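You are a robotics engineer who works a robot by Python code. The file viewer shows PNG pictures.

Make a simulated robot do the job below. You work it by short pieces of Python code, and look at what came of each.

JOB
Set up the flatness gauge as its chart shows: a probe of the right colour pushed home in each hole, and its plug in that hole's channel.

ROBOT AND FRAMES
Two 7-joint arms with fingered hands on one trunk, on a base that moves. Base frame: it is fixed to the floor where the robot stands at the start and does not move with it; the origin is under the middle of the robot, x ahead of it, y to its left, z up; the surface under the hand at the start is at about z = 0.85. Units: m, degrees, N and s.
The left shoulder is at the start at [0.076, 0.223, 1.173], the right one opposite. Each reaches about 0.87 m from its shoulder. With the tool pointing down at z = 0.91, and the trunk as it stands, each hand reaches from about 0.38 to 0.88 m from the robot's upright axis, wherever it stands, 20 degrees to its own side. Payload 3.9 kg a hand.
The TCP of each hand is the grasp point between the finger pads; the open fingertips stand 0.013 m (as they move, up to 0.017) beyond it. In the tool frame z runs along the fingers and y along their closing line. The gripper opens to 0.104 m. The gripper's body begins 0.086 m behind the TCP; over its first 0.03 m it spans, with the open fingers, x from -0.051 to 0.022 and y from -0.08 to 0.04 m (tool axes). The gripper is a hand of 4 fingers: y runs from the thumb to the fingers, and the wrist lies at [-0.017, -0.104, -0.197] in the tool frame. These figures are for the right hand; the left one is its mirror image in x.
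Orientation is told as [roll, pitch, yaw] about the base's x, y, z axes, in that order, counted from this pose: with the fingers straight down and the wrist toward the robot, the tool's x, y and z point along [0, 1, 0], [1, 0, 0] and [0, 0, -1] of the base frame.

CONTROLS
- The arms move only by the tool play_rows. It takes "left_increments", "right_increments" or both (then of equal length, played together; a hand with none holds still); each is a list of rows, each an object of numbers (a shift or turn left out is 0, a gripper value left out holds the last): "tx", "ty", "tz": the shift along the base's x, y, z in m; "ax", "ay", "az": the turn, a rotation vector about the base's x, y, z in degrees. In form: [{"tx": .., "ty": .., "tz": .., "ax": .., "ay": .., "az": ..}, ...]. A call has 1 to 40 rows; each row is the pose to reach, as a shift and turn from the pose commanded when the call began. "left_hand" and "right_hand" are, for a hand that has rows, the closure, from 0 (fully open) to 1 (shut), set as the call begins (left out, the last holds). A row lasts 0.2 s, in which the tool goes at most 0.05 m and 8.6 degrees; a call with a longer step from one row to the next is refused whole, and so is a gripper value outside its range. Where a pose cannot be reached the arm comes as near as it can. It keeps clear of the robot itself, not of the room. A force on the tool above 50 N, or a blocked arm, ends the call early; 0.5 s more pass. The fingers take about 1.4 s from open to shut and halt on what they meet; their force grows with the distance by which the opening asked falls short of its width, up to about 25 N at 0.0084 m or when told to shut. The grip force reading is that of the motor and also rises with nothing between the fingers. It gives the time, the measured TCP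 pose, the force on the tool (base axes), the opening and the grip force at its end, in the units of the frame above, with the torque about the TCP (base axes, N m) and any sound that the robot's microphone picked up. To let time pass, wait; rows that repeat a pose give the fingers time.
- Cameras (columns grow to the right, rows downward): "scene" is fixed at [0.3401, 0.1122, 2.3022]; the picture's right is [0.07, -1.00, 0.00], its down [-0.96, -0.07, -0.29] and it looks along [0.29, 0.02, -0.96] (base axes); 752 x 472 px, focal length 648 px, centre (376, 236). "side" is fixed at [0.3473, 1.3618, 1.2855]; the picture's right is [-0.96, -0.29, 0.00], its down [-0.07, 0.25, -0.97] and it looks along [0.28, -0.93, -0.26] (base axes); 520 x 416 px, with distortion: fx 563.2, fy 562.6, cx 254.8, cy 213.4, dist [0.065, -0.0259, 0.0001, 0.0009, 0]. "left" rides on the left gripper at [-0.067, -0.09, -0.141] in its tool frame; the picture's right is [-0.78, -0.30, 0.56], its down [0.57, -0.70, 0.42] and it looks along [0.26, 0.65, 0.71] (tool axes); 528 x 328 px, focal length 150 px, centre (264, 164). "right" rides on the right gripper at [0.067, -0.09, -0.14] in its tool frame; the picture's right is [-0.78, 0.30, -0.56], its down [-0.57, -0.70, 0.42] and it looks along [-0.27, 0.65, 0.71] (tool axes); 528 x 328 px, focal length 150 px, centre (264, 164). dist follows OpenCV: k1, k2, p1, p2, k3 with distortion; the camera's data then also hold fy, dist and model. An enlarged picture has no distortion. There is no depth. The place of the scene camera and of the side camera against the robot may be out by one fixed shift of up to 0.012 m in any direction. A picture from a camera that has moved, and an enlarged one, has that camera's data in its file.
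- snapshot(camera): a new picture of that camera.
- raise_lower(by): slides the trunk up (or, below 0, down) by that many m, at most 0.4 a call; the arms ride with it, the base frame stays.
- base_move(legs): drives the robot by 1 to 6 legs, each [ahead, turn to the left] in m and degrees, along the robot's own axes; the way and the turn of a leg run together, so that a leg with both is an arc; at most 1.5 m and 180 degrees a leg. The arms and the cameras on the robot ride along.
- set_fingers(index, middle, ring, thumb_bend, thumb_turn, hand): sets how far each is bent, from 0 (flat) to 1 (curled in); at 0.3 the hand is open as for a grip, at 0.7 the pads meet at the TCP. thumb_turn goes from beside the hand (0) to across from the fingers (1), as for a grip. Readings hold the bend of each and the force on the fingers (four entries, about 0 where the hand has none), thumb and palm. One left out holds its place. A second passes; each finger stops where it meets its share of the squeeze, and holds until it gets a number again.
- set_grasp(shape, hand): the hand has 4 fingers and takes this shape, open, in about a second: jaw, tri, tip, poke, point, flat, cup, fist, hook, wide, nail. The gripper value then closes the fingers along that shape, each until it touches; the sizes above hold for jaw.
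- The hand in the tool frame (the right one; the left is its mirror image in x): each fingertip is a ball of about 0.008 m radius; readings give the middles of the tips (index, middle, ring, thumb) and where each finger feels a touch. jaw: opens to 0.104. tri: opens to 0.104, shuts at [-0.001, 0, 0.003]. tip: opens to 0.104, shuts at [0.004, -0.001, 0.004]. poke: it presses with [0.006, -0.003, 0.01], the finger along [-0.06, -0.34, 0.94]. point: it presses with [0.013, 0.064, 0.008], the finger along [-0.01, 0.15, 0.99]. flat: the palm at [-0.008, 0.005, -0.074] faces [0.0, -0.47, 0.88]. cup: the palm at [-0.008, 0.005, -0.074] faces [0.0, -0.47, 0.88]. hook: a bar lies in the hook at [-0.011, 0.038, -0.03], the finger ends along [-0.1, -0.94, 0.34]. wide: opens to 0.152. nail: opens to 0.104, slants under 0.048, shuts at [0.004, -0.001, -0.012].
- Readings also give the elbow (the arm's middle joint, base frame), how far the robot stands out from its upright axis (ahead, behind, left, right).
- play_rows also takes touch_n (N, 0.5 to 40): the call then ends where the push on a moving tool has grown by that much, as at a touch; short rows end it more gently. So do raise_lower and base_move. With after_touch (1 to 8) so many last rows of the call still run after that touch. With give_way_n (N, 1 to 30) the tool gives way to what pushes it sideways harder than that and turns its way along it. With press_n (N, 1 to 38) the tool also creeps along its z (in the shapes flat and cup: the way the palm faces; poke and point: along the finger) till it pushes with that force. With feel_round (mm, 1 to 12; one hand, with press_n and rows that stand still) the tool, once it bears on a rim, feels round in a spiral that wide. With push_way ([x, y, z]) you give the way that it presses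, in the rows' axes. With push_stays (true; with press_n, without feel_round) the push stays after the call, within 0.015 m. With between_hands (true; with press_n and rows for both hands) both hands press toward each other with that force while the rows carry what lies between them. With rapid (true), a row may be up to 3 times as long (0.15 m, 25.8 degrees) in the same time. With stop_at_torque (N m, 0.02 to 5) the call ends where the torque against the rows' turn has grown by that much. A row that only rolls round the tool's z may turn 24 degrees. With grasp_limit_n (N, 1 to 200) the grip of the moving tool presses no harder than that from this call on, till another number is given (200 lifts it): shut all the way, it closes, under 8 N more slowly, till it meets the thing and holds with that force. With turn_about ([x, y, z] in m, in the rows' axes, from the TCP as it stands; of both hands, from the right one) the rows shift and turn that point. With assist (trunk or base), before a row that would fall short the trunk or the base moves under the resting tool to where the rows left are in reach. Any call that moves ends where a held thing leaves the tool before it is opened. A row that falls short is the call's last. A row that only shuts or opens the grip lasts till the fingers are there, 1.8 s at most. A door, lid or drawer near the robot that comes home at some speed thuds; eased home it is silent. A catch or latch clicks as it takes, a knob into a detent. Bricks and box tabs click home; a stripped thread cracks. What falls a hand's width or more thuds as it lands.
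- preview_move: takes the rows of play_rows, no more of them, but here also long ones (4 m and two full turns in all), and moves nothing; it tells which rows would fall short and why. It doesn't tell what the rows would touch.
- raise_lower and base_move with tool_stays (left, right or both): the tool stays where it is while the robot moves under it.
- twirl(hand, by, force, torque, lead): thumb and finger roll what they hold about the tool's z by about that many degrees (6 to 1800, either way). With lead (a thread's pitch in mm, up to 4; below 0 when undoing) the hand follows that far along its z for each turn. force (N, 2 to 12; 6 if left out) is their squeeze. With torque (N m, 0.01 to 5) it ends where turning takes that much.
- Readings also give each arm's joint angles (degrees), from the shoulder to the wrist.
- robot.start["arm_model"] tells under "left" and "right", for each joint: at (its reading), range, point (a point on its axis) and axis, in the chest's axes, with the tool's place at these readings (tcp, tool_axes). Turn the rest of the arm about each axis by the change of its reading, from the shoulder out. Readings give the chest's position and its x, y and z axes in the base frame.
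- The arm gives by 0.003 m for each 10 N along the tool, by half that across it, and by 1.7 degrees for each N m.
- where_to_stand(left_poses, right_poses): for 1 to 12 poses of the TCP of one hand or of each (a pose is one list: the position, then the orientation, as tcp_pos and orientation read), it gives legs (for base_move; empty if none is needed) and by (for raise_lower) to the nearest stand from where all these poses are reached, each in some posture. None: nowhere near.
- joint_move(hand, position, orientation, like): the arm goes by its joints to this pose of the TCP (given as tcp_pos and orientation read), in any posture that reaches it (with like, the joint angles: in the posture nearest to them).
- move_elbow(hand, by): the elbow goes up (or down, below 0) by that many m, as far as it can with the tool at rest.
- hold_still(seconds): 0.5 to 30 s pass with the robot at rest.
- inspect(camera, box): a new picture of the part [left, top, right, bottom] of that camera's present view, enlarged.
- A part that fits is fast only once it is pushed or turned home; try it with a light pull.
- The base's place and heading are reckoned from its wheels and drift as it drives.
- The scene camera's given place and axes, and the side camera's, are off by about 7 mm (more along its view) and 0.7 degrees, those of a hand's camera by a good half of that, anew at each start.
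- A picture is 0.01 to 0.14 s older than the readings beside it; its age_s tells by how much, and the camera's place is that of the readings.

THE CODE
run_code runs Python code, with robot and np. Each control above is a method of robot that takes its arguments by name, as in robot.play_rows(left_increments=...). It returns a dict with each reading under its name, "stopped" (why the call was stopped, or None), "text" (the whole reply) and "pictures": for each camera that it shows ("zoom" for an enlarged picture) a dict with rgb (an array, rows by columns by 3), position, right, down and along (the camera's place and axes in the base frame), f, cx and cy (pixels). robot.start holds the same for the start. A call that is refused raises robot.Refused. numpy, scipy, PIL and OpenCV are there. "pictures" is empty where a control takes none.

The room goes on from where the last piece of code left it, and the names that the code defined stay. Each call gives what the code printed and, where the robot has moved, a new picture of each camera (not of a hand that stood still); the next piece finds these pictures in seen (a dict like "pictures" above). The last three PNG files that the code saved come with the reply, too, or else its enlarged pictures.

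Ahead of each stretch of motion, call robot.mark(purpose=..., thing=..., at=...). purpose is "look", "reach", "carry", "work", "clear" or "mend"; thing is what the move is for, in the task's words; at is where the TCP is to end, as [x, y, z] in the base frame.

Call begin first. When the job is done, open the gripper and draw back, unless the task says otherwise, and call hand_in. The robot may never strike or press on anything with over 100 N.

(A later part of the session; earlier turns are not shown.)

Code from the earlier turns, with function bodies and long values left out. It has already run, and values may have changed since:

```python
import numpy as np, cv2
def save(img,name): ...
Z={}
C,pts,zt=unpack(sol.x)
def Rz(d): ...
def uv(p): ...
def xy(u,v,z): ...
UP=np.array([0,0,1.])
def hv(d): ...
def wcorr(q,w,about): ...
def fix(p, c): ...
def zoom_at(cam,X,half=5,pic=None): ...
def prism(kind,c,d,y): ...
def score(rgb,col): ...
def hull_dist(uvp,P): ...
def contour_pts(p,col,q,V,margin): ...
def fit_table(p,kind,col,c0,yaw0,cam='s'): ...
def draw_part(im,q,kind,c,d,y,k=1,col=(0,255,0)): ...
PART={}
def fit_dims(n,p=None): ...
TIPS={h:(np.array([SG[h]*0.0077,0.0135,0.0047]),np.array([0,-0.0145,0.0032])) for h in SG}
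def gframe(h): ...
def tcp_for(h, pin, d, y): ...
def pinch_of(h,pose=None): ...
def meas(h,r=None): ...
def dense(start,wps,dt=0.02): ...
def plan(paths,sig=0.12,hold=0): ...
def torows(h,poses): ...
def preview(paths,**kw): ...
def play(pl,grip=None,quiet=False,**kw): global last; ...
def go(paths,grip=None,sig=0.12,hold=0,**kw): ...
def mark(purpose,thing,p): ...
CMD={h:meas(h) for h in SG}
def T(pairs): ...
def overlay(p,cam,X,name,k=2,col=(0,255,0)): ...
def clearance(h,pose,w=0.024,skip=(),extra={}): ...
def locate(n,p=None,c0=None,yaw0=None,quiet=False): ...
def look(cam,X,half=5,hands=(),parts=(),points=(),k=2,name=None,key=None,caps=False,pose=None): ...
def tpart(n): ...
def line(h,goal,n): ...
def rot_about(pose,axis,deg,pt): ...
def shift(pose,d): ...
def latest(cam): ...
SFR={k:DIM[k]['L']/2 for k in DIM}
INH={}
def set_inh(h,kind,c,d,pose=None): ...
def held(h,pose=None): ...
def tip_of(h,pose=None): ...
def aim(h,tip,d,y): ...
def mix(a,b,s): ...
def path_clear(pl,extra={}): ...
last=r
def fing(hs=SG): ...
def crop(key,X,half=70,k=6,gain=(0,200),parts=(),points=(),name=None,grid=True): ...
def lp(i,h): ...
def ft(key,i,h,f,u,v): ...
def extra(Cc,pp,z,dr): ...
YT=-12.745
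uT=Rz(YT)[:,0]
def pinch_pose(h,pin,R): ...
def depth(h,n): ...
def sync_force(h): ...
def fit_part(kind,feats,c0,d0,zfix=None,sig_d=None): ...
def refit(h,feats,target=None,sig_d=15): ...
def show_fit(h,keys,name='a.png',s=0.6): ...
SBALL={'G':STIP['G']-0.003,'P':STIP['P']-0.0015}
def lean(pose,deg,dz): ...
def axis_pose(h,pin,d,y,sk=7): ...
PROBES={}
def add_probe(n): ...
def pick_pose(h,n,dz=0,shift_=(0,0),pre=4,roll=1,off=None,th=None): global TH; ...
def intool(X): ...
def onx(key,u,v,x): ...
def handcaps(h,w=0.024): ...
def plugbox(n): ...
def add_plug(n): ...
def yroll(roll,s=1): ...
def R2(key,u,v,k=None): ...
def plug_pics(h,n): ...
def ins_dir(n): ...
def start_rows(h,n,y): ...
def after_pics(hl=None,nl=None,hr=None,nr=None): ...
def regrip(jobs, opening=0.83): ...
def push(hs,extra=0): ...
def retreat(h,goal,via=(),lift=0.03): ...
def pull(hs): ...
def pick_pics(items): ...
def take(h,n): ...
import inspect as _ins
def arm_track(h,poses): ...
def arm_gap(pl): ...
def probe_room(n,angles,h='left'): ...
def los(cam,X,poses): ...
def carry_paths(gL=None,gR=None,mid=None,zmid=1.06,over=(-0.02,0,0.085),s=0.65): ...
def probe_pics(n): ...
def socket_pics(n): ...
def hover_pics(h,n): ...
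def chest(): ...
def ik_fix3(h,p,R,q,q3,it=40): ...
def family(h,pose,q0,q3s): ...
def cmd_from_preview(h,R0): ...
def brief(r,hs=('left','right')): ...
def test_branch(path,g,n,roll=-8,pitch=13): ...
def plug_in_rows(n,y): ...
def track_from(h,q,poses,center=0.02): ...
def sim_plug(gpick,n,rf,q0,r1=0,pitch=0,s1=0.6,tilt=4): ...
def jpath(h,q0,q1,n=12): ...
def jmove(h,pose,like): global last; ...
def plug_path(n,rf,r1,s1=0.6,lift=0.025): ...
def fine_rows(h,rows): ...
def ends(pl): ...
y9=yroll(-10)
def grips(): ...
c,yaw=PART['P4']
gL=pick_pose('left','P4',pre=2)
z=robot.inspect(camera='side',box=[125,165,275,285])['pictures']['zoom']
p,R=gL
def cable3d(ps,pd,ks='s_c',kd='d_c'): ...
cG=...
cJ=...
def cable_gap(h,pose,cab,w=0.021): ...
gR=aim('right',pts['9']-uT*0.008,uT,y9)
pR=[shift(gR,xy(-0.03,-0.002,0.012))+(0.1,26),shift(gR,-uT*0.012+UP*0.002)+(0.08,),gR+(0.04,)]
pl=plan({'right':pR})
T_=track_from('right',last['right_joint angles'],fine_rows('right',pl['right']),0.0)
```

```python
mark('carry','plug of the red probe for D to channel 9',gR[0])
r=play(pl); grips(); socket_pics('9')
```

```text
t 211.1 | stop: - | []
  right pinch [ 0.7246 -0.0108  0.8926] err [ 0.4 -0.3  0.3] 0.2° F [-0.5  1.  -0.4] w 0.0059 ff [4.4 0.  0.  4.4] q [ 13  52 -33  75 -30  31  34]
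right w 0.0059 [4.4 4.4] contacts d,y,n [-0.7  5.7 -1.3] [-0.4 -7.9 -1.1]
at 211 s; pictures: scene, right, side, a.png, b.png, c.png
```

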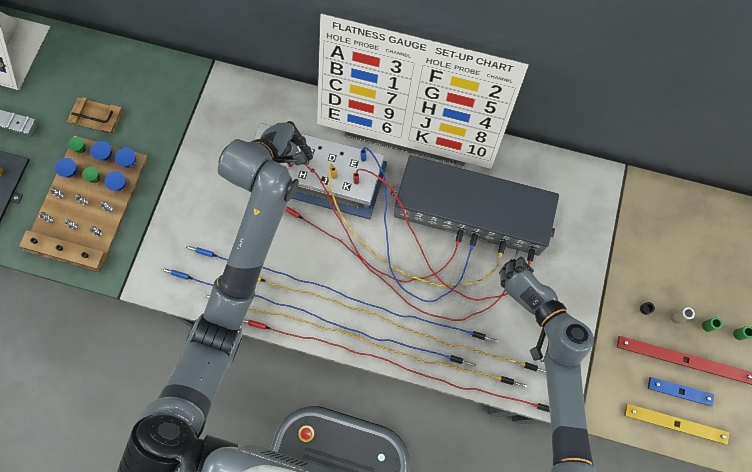

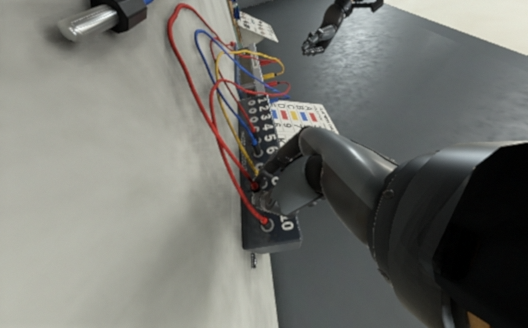

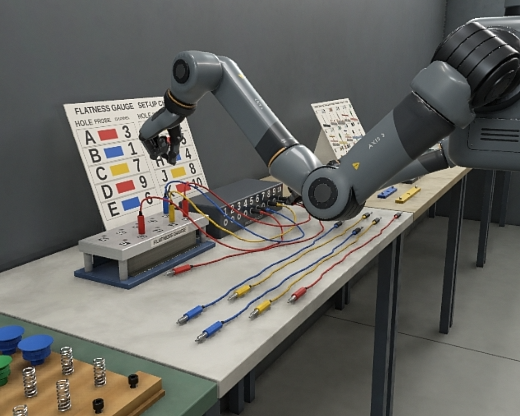

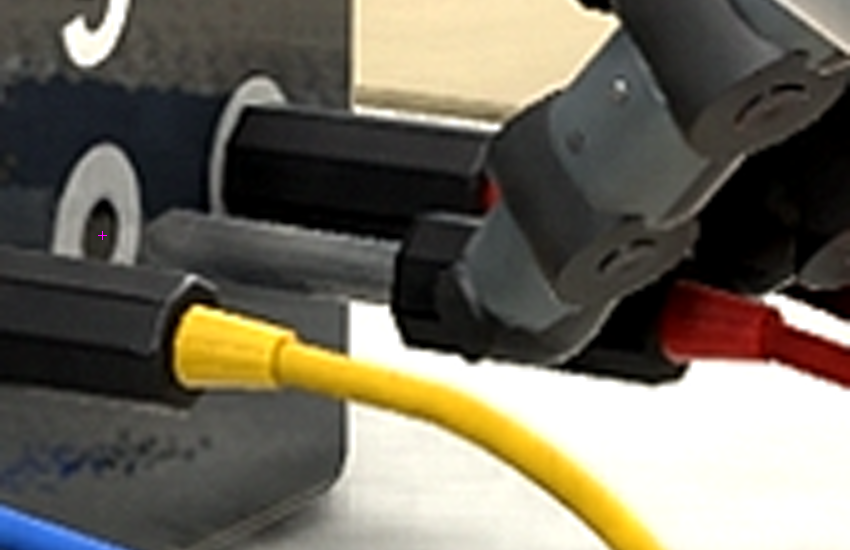

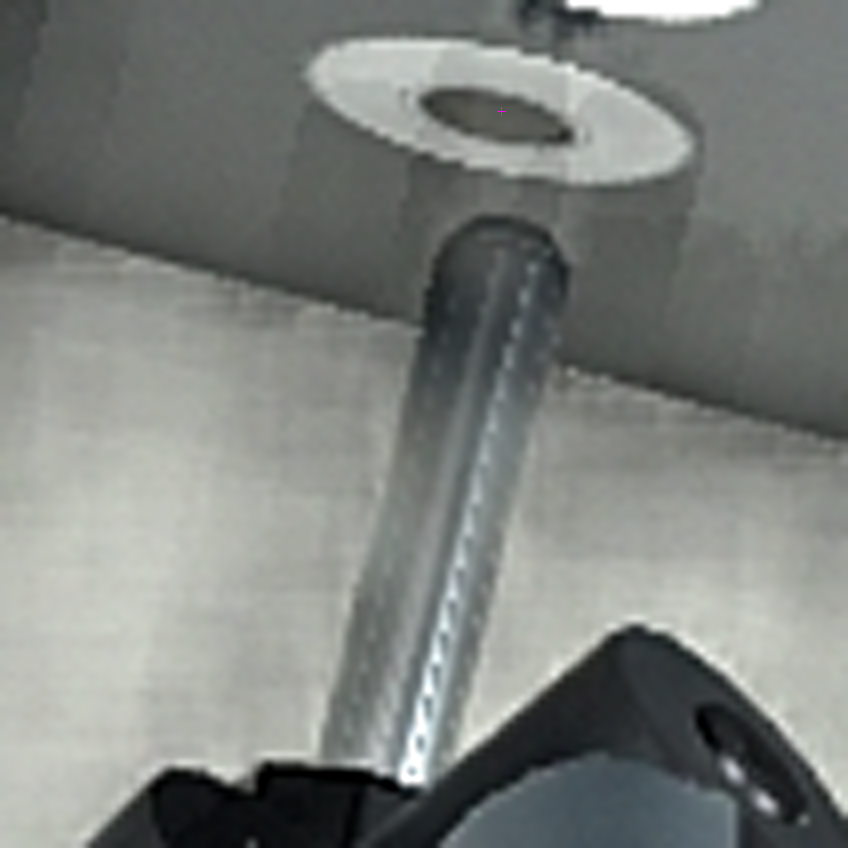

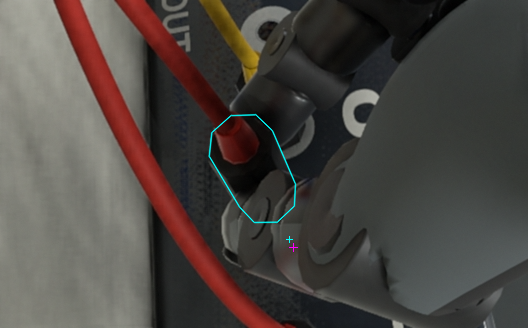

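```python
refit('right',[('s_kc',501,283,SBALL['G']),('s_kc',388,740,None),('d_kc',178,242,SBALL['G']),('d_kc',385,272,None),('d_kc',676,320,-SFR['G']),('r_k',237,149,-SFR['G'])],'9')
rows=plug_in_rows('9',y9); path_clear({'right':rows},PROBES)
mark('work','plug into channel 9',rows[-1][0])
r=play({'right':rows},touch_n=4); grips(); after_pics(hr='right',nr='9')
```

```text
res mm [0.3 0.1 0.5 0.1 0.3 1.1]
right in hand: c [ 5.9 -1.3 -3.4] d(deg y,n) [3.6 1.5]
dir uv [57.3 -0.1  1.4] tip-target mm [-5.2 -1.5  0.1]
right 10 rows; least clearance {'pl8': (5, 'itip', 8), 'rl8': (7, 'itip', 0), 'pl10': (7, 'ttip', 8), 'rl10': (4, 'ttip', 0), 'tip-box': (-12, '', 8)}
t 213.3 | stop: - | []
  right pinch [ 0.7403 -0.0098  0.8941] err [-0.6 -0.7  0.7] 0.4° F [-2.1  0.7  0.5] w 0.0062 ff [4.4 0.  0.  4.7] q [ 18  52 -36  71 -30  32  36]
right w 0.0062 [4.4 4.7] contacts d,y,n [-0.4  5.9 -1.9] [ 0.2 -7.6 -0.1]
at 213 s; pictures: scene, right, side, a.png
```

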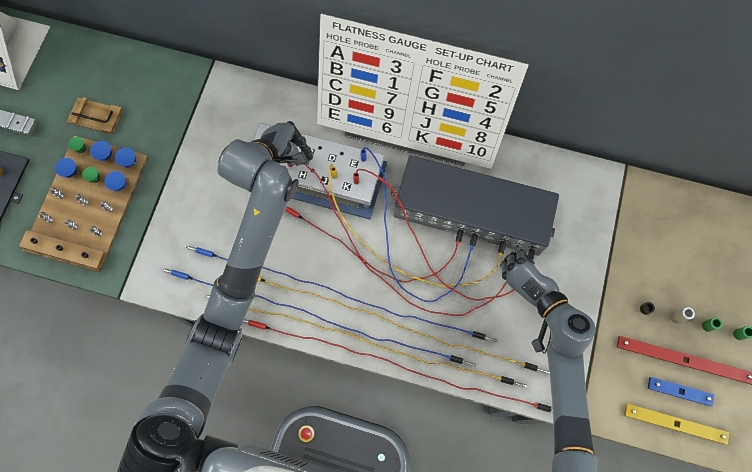

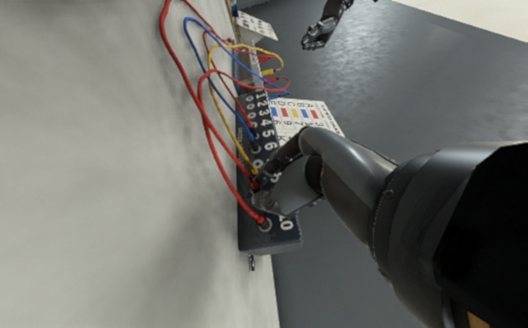

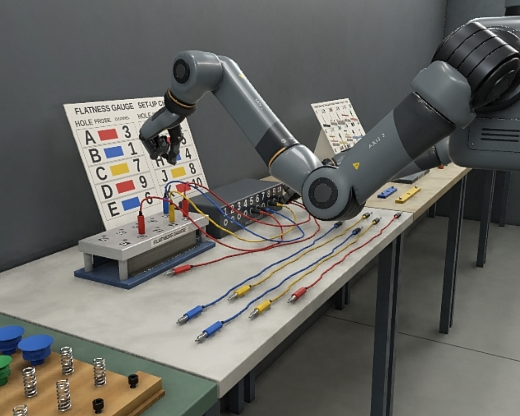

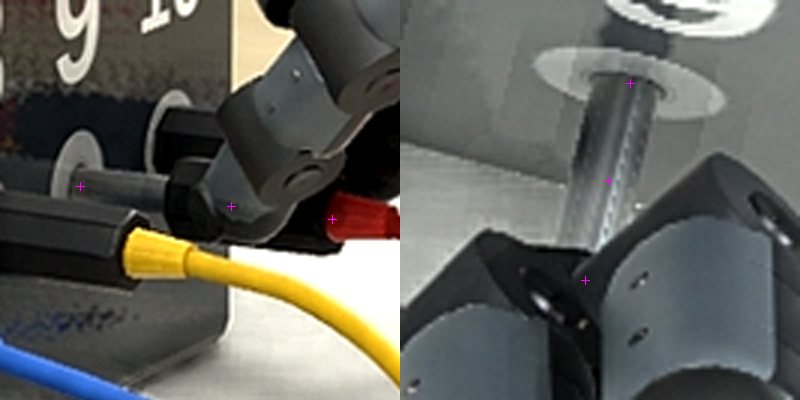

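```python
r=regrip({'right':('9',y9,xy(0,0.0005,-0.0005))},opening=0.84); fing({'right':1})
if not r['stopped'] and r['right_grip_width']>0.006 and r['right_finger forces'][0]>8:
    r=push(['right']); fing({'right':1})
after_pics(hr='right',nr='9')
```

```text
t 216.9 | stop: - | []
  right pinch [ 0.7397 -0.01    0.8889] err [ 0.2 -0.4 -0.2] 0.2° F [-1.3 -0.5 -0.5] w 0.01 ff [13.5  0.   0.  13.2] q [ 15  51 -34  74 -31  27  36]
right [[0.0076, 0.011, 0.0045], [-0.002, -0.011, 0.0023]] touch [[0.0057, 0.0077, 0.0037], None, None, [0.0011, -0.006, 0.0026]] [13.5, 0.0, 0.0, 0.0, 13.2, 0.1] [0.68, 0.98, 1.0, 0.67, 1.0]
t 219.5 | stop: - | ['heard: snap']
  right pinch [ 0.7604 -0.0094  0.8908] err [-6.5  0.2  1.7] 0.4° F [-13.7  -0.7   1.9] w 0.0107 ff [16.2  0.   0.  17.2] q [ 20  48 -36  67 -30  29  36]
right [[0.0076, 0.0103, 0.0029], [0.0002, -0.012, 0.0024]] touch [[0.0063, 0.0061, 0.0038], None, None, [0.0021, -0.0066, 0.0032]] [16.2, 0.0, 0.0, 0.0, 17.2, 0.0] [0.69, 1.0, 1.0, 0.66, 1.0]
at 220 s; pictures: scene, right, side, a.png
```

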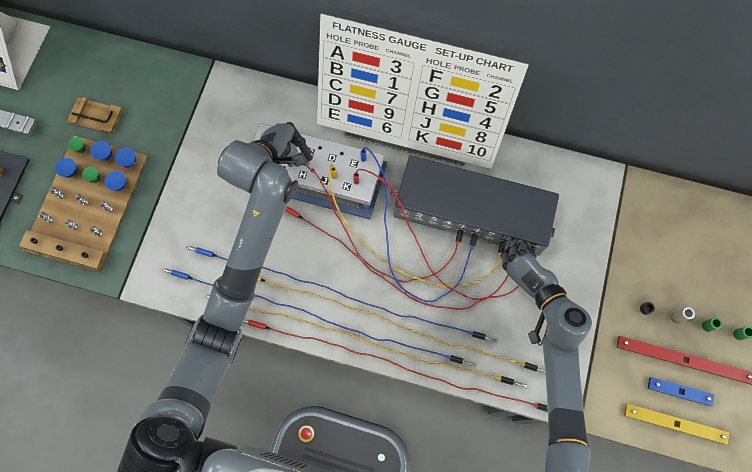

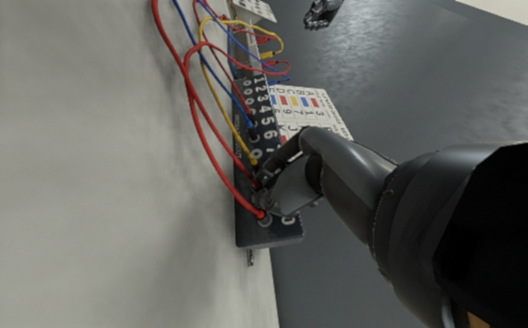

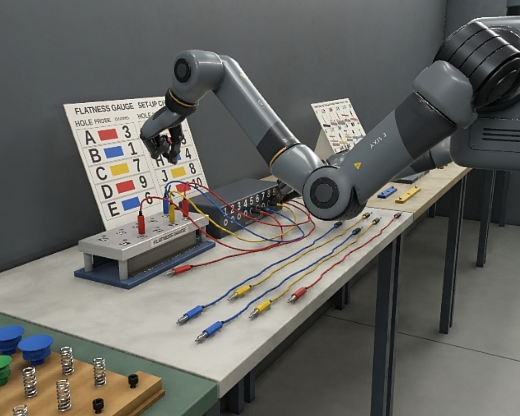

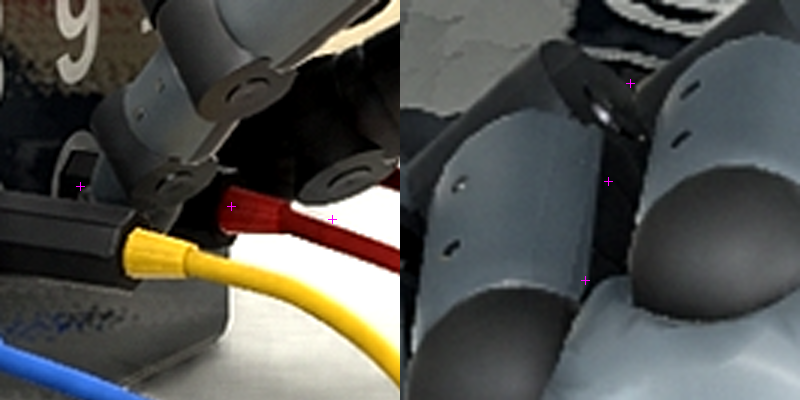

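```python
r=pull(['right']); add_plug('9')
tile=locate('P4'); save(tile,'b.png'); PART['P4']=(c+Rz(yaw)[:,0]*0.0032,yaw)
k_,c_,d_,y_=tpart('P4'); look('side',[c_],6,key='d_p'); save(crop('d_p',c_+d_*0.012,100,3,(10,220),parts=[tpart('P4')],points=[c_+d_*SBALL['P']]),'a.png')
gL=pick_pose('left','P4',pre=2)
m=mix(CMD['left'],gL,0.75); m=(xy(0.70,0.505,0.99),m[1])
pL=[m+(0.15,32),shift(gL,xy(-0.008,0.002,0.05))+(0.13,32),shift(gL,UP*0.025)+(0.1,),shift(gL,UP*0.012)+(0.08,),gL+(0.03,)]
pr=retreat('right',gR)[:2]; pr+=[shift(CMD['right'],xy(-0.06,0.0,0.06))+(0.08,)]
pr[0]=pr[0][:2]+(0.008,)
paths={'left':pL,'right':pr}; pl=plan(paths); path_clear(pl,PROBES); tr=arm_gap(pl)
print(min(cable_gap('left',ps,cG) for ps in pl['left']),min(cable_gap('left',ps,cJ) for ps in pl['left']))
```

```text
t 220.6 | stop: - | []
  right pinch [ 0.7593 -0.0107  0.8898] err [ 3.6 -1.1  0.7] 0.2° F [ 5.4 -0.4  2. ] w 0.0103 ff [13.2  0.1  0.1 12.5] q [ 18  49 -35  69 -30  28  35]
P4 uv [0.7263 0.5131 0.8561] rel yaw 74.2 res 0.36
left 19 rows; least clearance {'plate': (17, 'idx', 14), 'under': (18, 'idx', 15), 'gbase': (11, 'idip', 18), 'table': (10, 'idip', 18)}
right 19 rows; least clearance {'box': (12, 'itip', 1), 'pl8': (1, 'idip', 2), 'rl8': (3, 'idip', 0), 'pl10': (0, 'ttip', 5), 'rl10': (1, 'thumb', 0), 'pl9': (1, 'ttip', 0), 'rl9': (4, 'ttip', 0)}
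axis gap between arms min 0.420 at row 18 {'left': 'err 0.0000 margin 23', 'right': 'err 0.0000 margin 52'}
(14, 'idx') (23, 'palm')
at 221 s; pictures: scene, left, side, b.png, a.png
```

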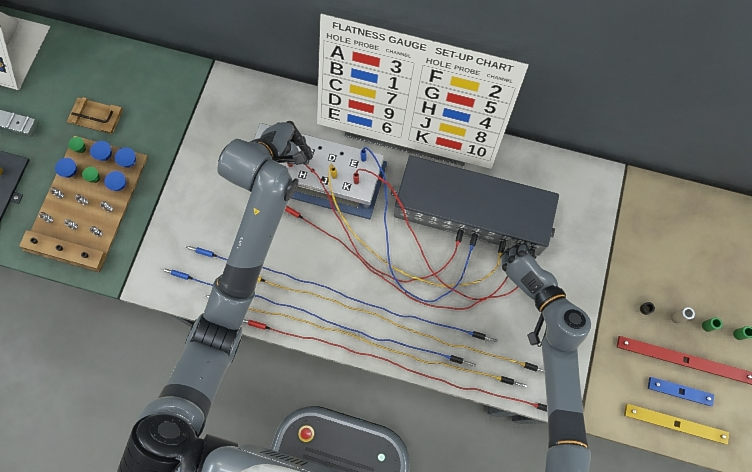

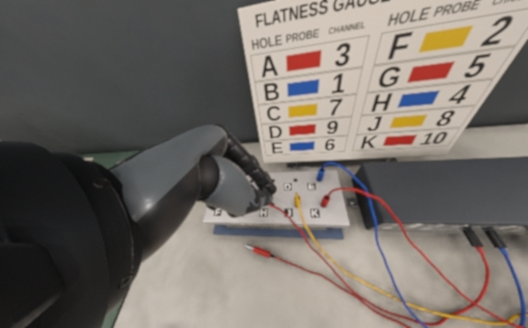

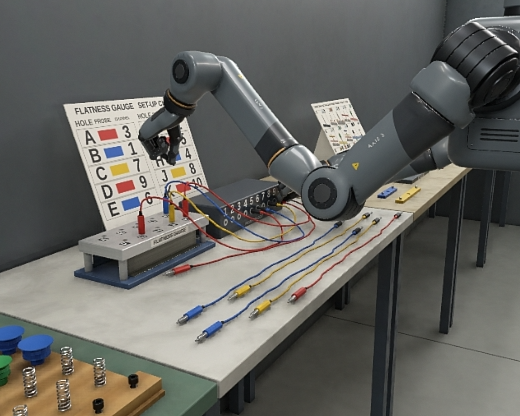

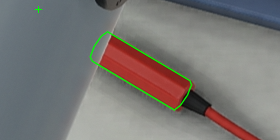

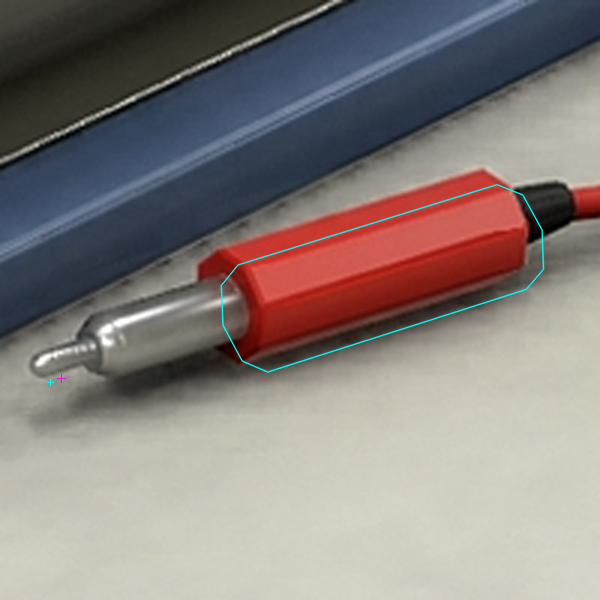

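```python
PART['P4']=(xy(0.7263,0.5131,0.8561),YT+74.2)
k_,c_,d_,y_=tpart('P4'); look('scene',[c_],6,key='s_p')
a=crop('d_p',c_+d_*0.012,100,3,(10,220),parts=[tpart('P4')],points=[c_+d_*SBALL['P']]); b=crop('s_p',c_,100,3,(10,220),parts=[tpart('P4')]); save(np.hstack([a,b]),'a.png')
gL=pick_pose('left','P4',pre=1); print(clearance('left',gL,0.021,extra=PROBES))
```

```text
{'plate': (18, 'idx'), 'gbase': (6, 'idip'), 'under': (14, 'idx'), 'table': (11, 'tip_ip')}
at 221 s; pictures: a.png
```

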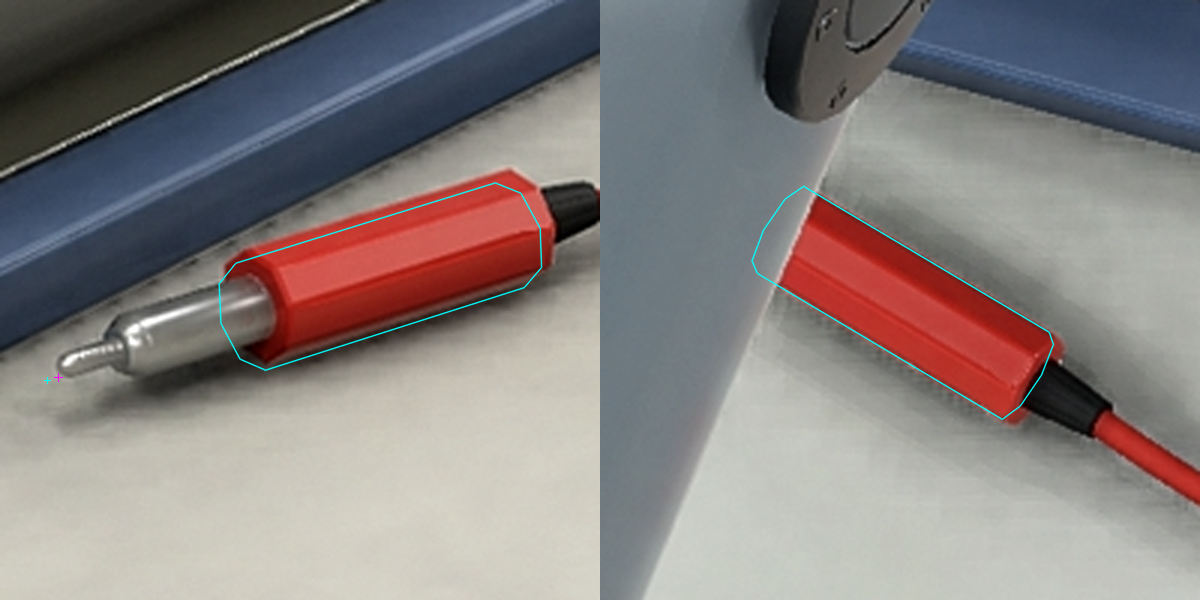

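```python
PART['P4']=(xy(0.7263,0.5131,0.8561)-d_*0.0013,YT+74.2)
gL=pick_pose('left','P4',pre=1,shift_=(-0.0005,0))
m=mix(CMD['left'],gL,0.75); m=(xy(0.70,0.505,0.99),m[1])
pL=[m+(0.15,32),shift(gL,xy(-0.01,0.002,0.05))+(0.13,32),shift(gL,xy(-0.001,0,0.025))+(0.1,),shift(gL,UP*0.012)+(0.08,),gL+(0.03,)]
paths={'left':pL,'right':pr}; pl=plan(paths); path_clear(pl,PROBES); print(preview(paths).split('\n')[0])
mark('mend','fallen red probe for hole D',gL[0])
r=play(pl,{'left':0.81,'right':0.84}); pick_pics([('left','P4')]); fing({'left':-1})
```

```text
left 19 rows; least clearance {'plate': (16, 'idx', 14), 'gbase': (9, 'idip', 18), 'under': (17, 'idx', 15), 'table': (10, 'idip', 18)}
right 19 rows; least clearance {'box': (12, 'itip', 1), 'pl8': (1, 'idip', 2), 'rl8': (3, 'idip', 0), 'pl10': (0, 'ttip', 5), 'rl10': (1, 'thumb', 0), 'pl9': (1, 'ttip', 0), 'rl9': (4, 'ttip', 0)}
every row is in reach
t 225.6 | stop: - | []
  left pinch [0.7243 0.5041 0.86  ] err [ 1.  -0.1  1. ] 0.2° F [0.2 0.8 2. ] w 0.0199 ff [0.  0.1 0.1 1.2] q [ 20  25 -45  81 -35 -71  44]
  right pinch [ 0.6955 -0.0115  0.9494] err [-0.2 -1.9  0.3] 0.1° F [-0.6 -0.1  0.1] w 0.0177 ff [0.  0.  0.  0.1] q [  6  62 -30  92 -31  22  42]
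left [[-0.008, 0.0174, 0.0046], [0.001, -0.0185, 0.0034]] touch [None, None, None, [-0.0034, -0.0219, 0.0135]] [0.0, 0.1, 0.1, 0.1, 1.2, 0.1] [0.63, 0.93, 0.95, 0.63, 1.0]
at 226 s; pictures: scene, right, left, side, a.png
```

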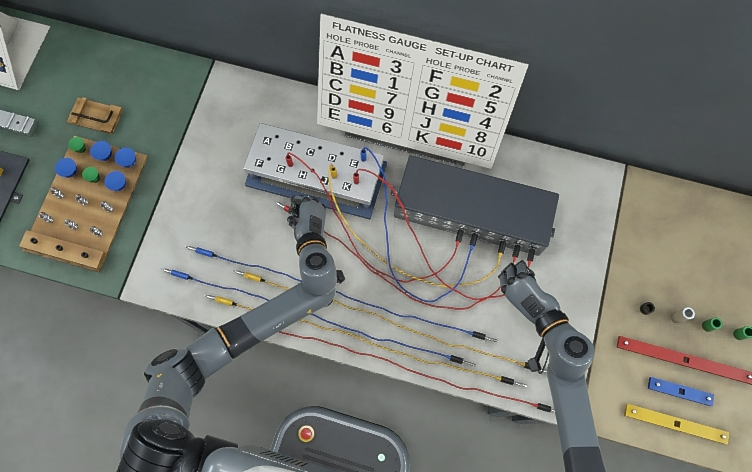

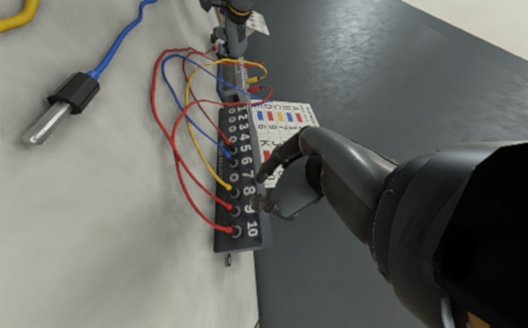

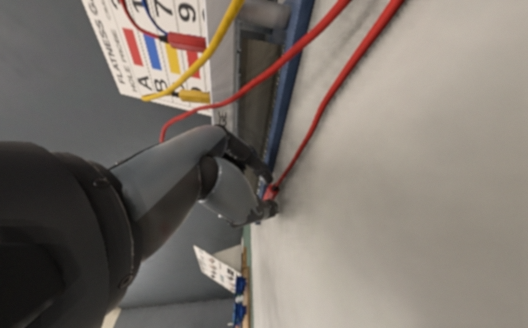

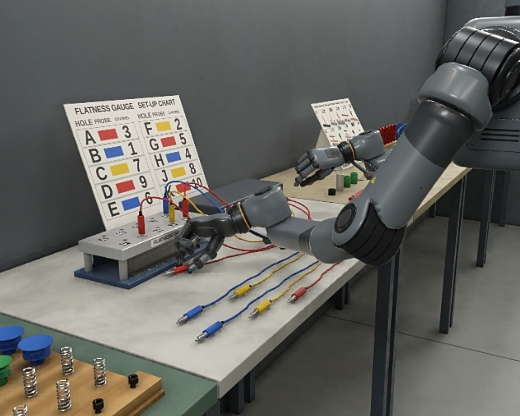

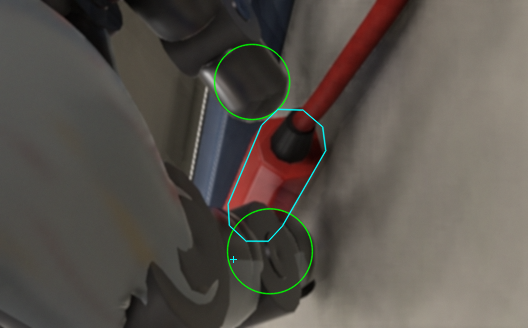

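```python
r=play({'left':[CMD['left']]*3},{'left':1.0},grasp_limit_n=9); take('left','P4'); pick_pics([('left','P4')]); grips()
probe_room('D',(30,35,40,45,50))
def lpose(tip,a,pitch):
    # left hand: probe tip at tip, closing line at azimuth a, probe pitched tip-down by pitch
    y=Rz(a)@uT; dh=np.cross(UP,y); d=dh*np.cos(np.radians(pitch))-UP*np.sin(np.radians(pitch)); return aim('left',tip,d,y)
def lpose_c(c,a,pitch):
    ps=lpose(c,a,pitch); return shift(ps,c-pinch_of('left',ps)[0])
yD=Rz(40)@uT; gL=aim('left',pts['D']+UP*0.008,-UP,yD); a0=CMD['left']
pL=[shift(a0,UP*0.005)+(0.03,),shift(a0,xy(-0.015,0,0.035))+(0.08,),lpose_c(xy(0.69,0.48,0.97),25,30)+(0.12,26),lpose_c(xy(0.735,0.45,1.055),52,78)+(0.12,26),
    lpose(xy(0.80,0.425,1.016),52,90)+(0.12,26),lpose(xy(0.858,0.429,1.008),44,90)+(0.11,26),shift(gL,UP*0.04)+(0.1,),shift(gL,UP*0.012)+(0.08,),gL+(0.04,)]
pl=plan({'left':pL}); path_clear(pl,PROBES); tr=arm_gap(pl)
print(min(cable_gap('left',ps,cG,0.01) for ps in pl['left']),min(cable_gap('left',ps,cJ,0.01) for ps in pl['left']))
print([np.round(uv(tip_of('left',ps)),3).tolist() for ps in pl['left'][::2]]); print([np.round(t[3]).astype(int).tolist() for t in tr['left'][::4]])
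for cam in ('side','scene'):
    for nm,X in (('tip',pts['D']+UP*0.01),('sh',pts['D']+UP*0.037),('top',pts['D']+UP*0.075)): print(cam,nm,los(cam,X,{'left':gL}))
```

```text
t 227.1 | stop: - | []
  left pinch [0.7238 0.5036 0.8591] err [ 0.5 -0.5  0.1] 0.2° F [ 0.5 -0.3  0.7] w 0.0116 ff [3.1 0.1 0.  2.9] q [ 20  25 -45  81 -35 -71  44]
left in hand: c [8.1 0.7 2.9] d(deg y,n) [ 2.5 -0. ]
left w 0.0116 [3.1 2.9] contacts d,y,n [-0.6  6.8  1.5] [-0.2 -6.7 -0.3]
30 {'plate': (13, 'mr'), 'prG': (7, 'palm'), 'prJ': (13, 'thumb')} wrist [0.72  0.492 1.115] elbow [0.377 0.531 1.066] err 0.0000 margin 37 [ 37.  14. -13.  69.  14. -60.  83.]
35 {'plate': (13, 'mr'), 'prG': (6, 'palm'), 'prJ': (11, 'thumb')} wrist [0.715 0.479 1.115] elbow [0.374 0.526 1.063] err 0.0000 margin 36 [ 36.  13. -13.  70.   8. -61.  90.]
40 {'plate': (13, 'mr'), 'prG': (8, 'palm'), 'prJ': (10, 'thumb')} wrist [0.712 0.465 1.115] elbow [0.372 0.519 1.06 ] err 0.0000 margin 35 [ 36.  12. -14.  70.   3. -62.  96.]
45 {'plate': (13, 'mr'), 'prG': (13, 'palm'), 'prJ': (10, 'thumb')} wrist [0.709 0.452 1.115] elbow [0.372 0.513 1.059] err 0.0000 margin 33 [ 36.  10. -15.  70.  -2. -63. 103.]
50 {'plate': (13, 'mr'), 'prG': (17, 'palm'), 'prJ': (9, 'mr')} wrist [0.708 0.438 1.115] elbow [0.372 0.505 1.059] err 0.0000 margin 32 [ 36.   9. -15.  69.  -6. -65. 109.]
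left 37 rows; least clearance {'gbase': (10, 'idip', 0), 'under': (17, 'idx', 0), 'table': (11, 'idip', 0), 'tip-gbase': (18, '', 0), 'tip-table': (7, '', 0), 'plate': (19, 'idx', 1), 'tip-plate': (8, '', 36)}
axis gap between arms min 0.419 at row 7 {'left': 'err 0.0000 margin 14', 'right': 'err 0.0000 margin 52'}
(13, 'idx') (26, 'palm')
[[0.74, 0.558, 0.857], [0.734, 0.558, 0.874], [0.721, 0.557, 0.895], [0.709, 0.553, 0.904], [0.698, 0.547, 0.913], [0.687, 0.539, 0.923], [0.677, 0.53, 0.933], [0.673, 0.519, 0.942], [0.682, 0.507, 0.951], [0.692, 0.495, 0.961], [0.703, 0.482, 0.973], [0.715, 0.469, 0.985], [0.732, 0.455, 0.999], [0.777, 0.435, 1.01], [0.822, 0.427, 1.013], [0.858, 0.429, 1.002], [0.869, 0.429, 0.968], [0.869, 0.429, 0.944], [0.869, 0.429, 0.938]]
[[20, 25, -44, 81, -35, -71, 44], [16, 22, -38, 89, -36, -76, 37], [18, 10, -28, 89, -38, -87, 40], [23, 2, -19, 89, -38, -98, 47], [26, -1, -14, 93, -34, -101, 58], [26, 1, -12, 99, -27, -101, 74], [26, 4, -13, 104, -20, -98, 93], [33, 11, -15, 93, -7, -83, 104], [37, 17, -18, 79, 4, -69, 99], [36, 18, -20, 77, 5, -64, 102]]
side tip {'left': (28, 'mr')}
side sh {'left': (4, 'mr')}
side top {'left': (-9, 'palm')}
scene tip {'left': (0, 'ttip')}
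scene sh {'left': (-6, 'ttip')}
scene top {'left': (-4, 'cam')}
at 227 s; pictures: scene, left, side, a.png
```

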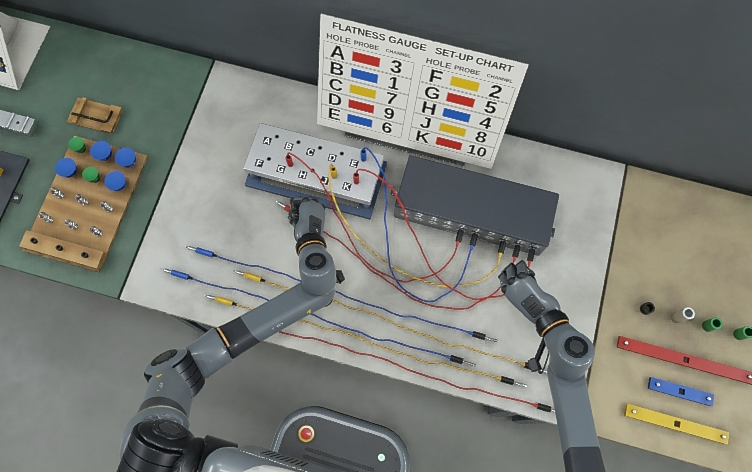

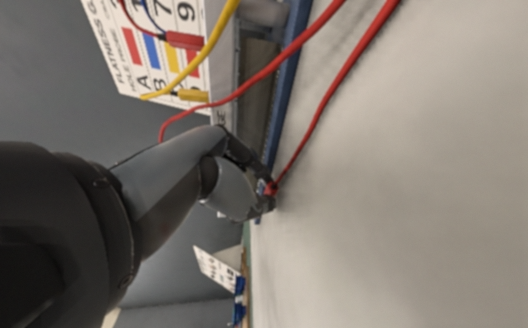

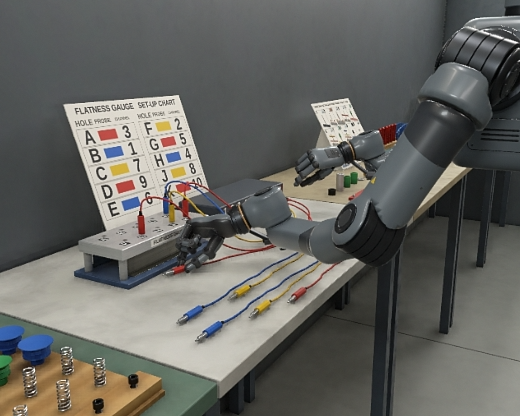

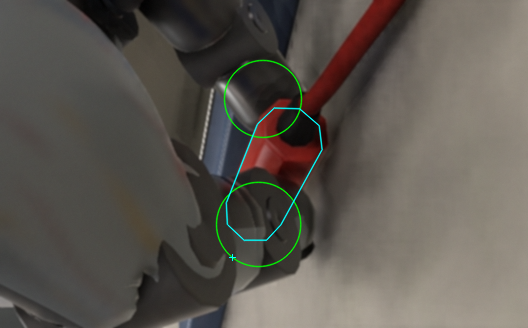

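```python
best=None
for a_ in (30,35,40,45,48):
    g=aim('left',pts['D']+UP*0.008,-UP,Rz(a_)@uT); print(a_,[los('scene',pts['D']+UP*z,{'left':g})['left'] for z in (0.01,0.037,0.075)],[los('side',pts['D']+UP*z,{'left':g})['left'] for z in (0.01,0.037)])
yD=Rz(42)@uT; gL=aim('left',pts['D']+UP*0.008,-UP,yD)
pL=[shift(a0,UP*0.005)+(0.03,),shift(a0,xy(-0.015,0,0.035))+(0.08,),lpose_c(xy(0.69,0.48,0.97),25,30)+(0.12,26),lpose_c(xy(0.735,0.45,1.06),52,78)+(0.12,26),
    lpose(xy(0.80,0.425,1.021),52,90)+(0.12,26),lpose(xy(0.858,0.429,1.008),45,90)+(0.11,26),shift(gL,UP*0.04)+(0.1,),shift(gL,UP*0.012)+(0.08,),gL+(0.04,)]
pl=plan({'left':pL}); print(len(pl['left']),preview({'left':pL}).split('\n')[0])
mark('carry','red probe to hole D',gL[0])
r=play(pl); grips()
if not r['stopped']: probe_pics('D')
```

```text
30 [(-1, 'ttip'), (-6, 'ttip'), (8, 'cam')] [(31, 'mr'), (8, 'mr')]
35 [(0, 'ttip'), (-6, 'ttip'), (2, 'cam')] [(30, 'mr'), (6, 'mr')]
40 [(0, 'ttip'), (-6, 'ttip'), (-4, 'cam')] [(28, 'mr'), (4, 'mr')]
45 [(-5, 'cam'), (-11, 'cam'), (-10, 'cam')] [(26, 'mr'), (2, 'mr')]
48 [(-8, 'cam'), (-15, 'cam'), (-13, 'cam')] [(26, 'mr'), (1, 'mr')]
37 every row is in reach
t 231.7 | stop: stopped in row 22 (left hand): the held thing left the tool; the commanded  | []
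  left pinch [0.715  0.4646 1.0159] err [0. 0. 0.] 0.0° F [-0.4  0.6  0.1] w 0.0 ff [0.  0.  0.1 0. ] q [  27    2  -14   97  -26 -103   70]
at 232 s; pictures: scene, left, side
```

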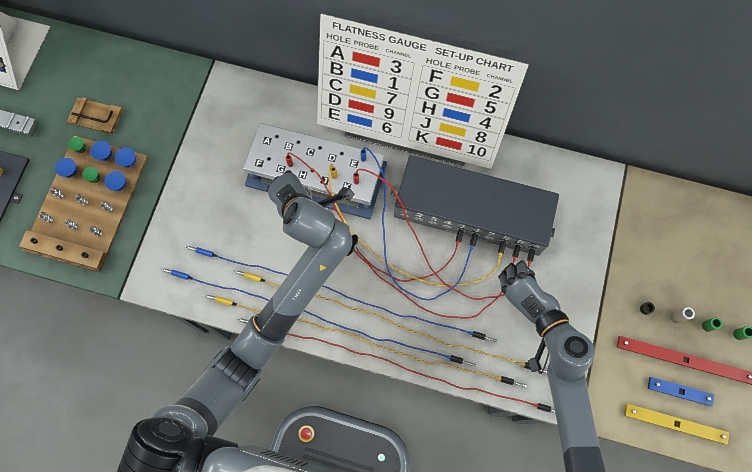

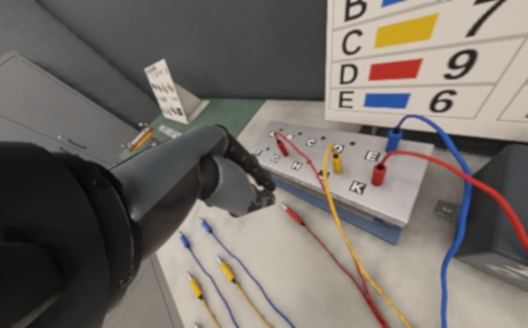

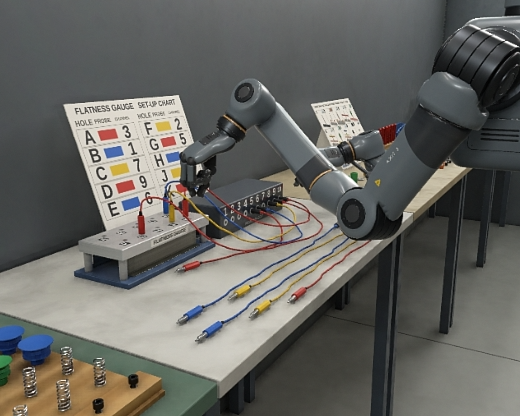

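```python
INH.pop('left')
print(TIPS)
mark('mend','nail pinch for the fallen red probe',CMD['left'][0])
r=robot.set_grasp(shape='nail',hand='left'); last=r
print(r['left_grip_width'],r['left_fingertips'],r['left_bend'],r['stopped'])
print(uv(meas('left',r)[0]),uv(CMD['left'][0]))
z=robot.snapshot(camera='left')['pictures']['left']; seen['left']=z
im=look('left',[xy(0.70,0.48,0.856)],15,k=2,key='l_p',name='a.png')
look('side',[xy(0.70,0.48,0.856)],5,key='d_p',k=1,name='b.png')
```

```text
{'left': (array([-0.0077,  0.0135,  0.0047]), array([ 0.    , -0.0145,  0.0032])), 'right': (array([0.0077, 0.0135, 0.0047]), array([ 0.    , -0.0145,  0.0032]))}
0.0946 [[-0.0117, 0.0562, 0.0042], [0.0105, -0.0033, -0.0454], [0.0297, -0.0071, -0.0546], [0.0003, -0.0556, 0.0019]] [0.33, 0.93, 0.95, 0.36, 0.98] None
[0.7117 0.4675 1.0194] [0.7116 0.4674 1.0192]
at 233 s; pictures: scene, left, side, a.png, b.png
```

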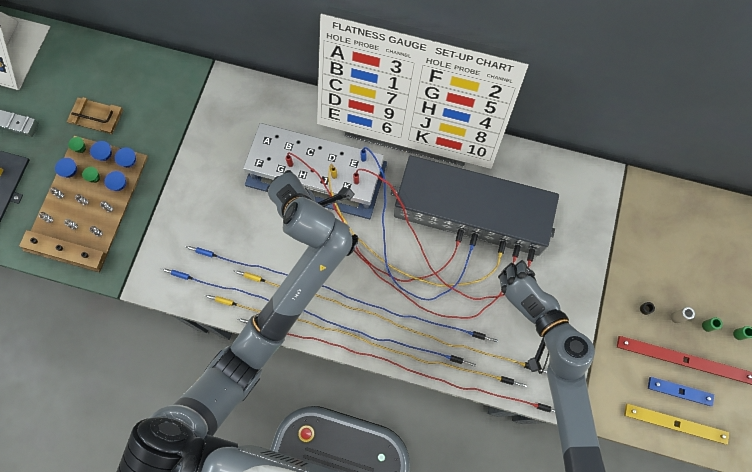

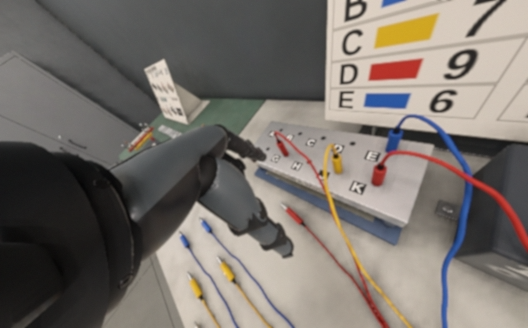

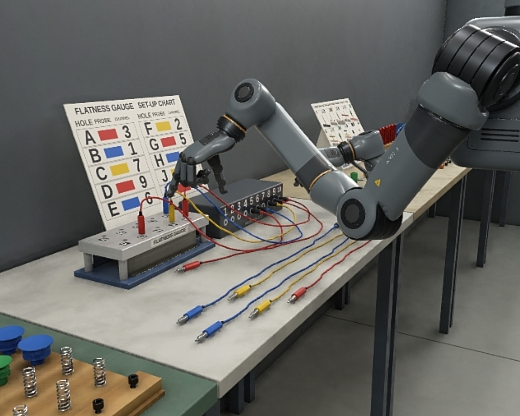

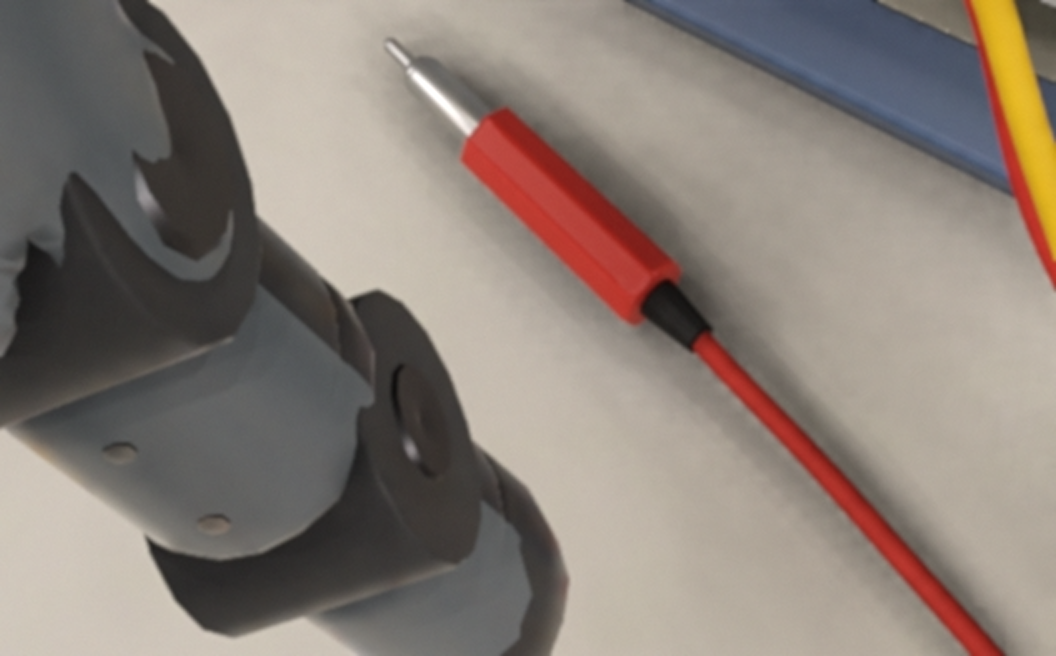

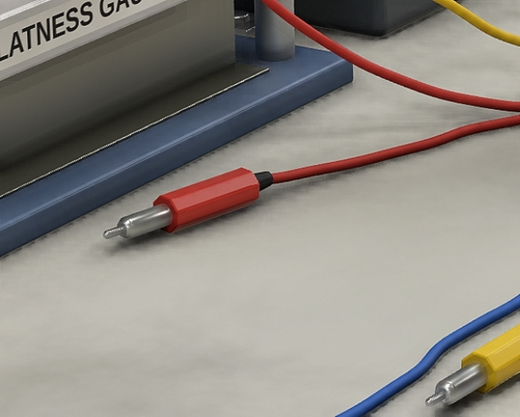

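```python
Z['d_p']['k']=1
c,d,e=fit_part('P',[('d_p',108,235,SBALL['P']),('d_p',256,183,-SFR['P']),('d_p',165,214,SFR['P']),('l_p',391,45,SBALL['P']),('l_p',660,295,-SFR['P'])],xy(0.70,0.49,0.8561),Rz(YT+75)[:,0],sig_d=30)
print(uv(c),uv(d),e); PART['P4']=(np.r_[c[:2],0.8561],np.degrees(np.arctan2(d[1],d[0]))); print(PART['P4'][1]-YT)
gL=pick_pose('left','P4',pre=1); hL=shift(gL,xy(0,0,0.035)+Rz(PART['P4'][1])[:,0]*0.008)
pL=[shift(mix(CMD['left'],hL,0.7),xy(-0.008,0,0.01))+(0.13,32),hL+(0.1,32)]
pl=plan({'left':pL}); path_clear(pl,PROBES); print(min(cable_gap('left',ps,cG,0.03) for ps in pl['left']))
mark('mend','fallen red probe for hole D',gL[0])
r=play(pl,{'left':0.79}); print(r['left_grip_width'],r['left_fingertips'],r['left_bend'])
o=CMD['left'][0]+CMD['left'][1]@((np.array(r['left_fingertips'][0])+np.array(r['left_fingertips'][3]))/2)
look('side',[o+UP*0.01],5,hands=['left'],key='d_n',k=2,name='a.png'); look('left',[o],25,hands=['left'],key='l_n',k=2,name='b.png')
```

```text
[0.718  0.4836 0.8574] [ 0.2661  0.9635 -0.03  ] [0.5 1.1 1.4 2.1 2.9]
74.5593183944224
left 15 rows; least clearance {'plate': (20, 'idx', 13)}
(8, 'idx')
t 236.9 | stop: - | []
  left pinch [0.7161 0.4821 0.8939] err [-1.9 -1.4 -0.1] 0.1° F [ 0.6 -0.4  0.2] w 0.0217 ff [0.  0.  0.1 0. ] q [ 23  27 -49  87 -30 -79  43]
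0.0217 [[-0.0091, 0.018, -0.0116], [0.0105, -0.0033, -0.0454], [0.0297, -0.0071, -0.0546], [0.0, -0.0182, -0.013]] [0.72, 0.93, 0.95, 0.5, 1.0]
at 237 s; pictures: scene, left, side, a.png, b.png
```

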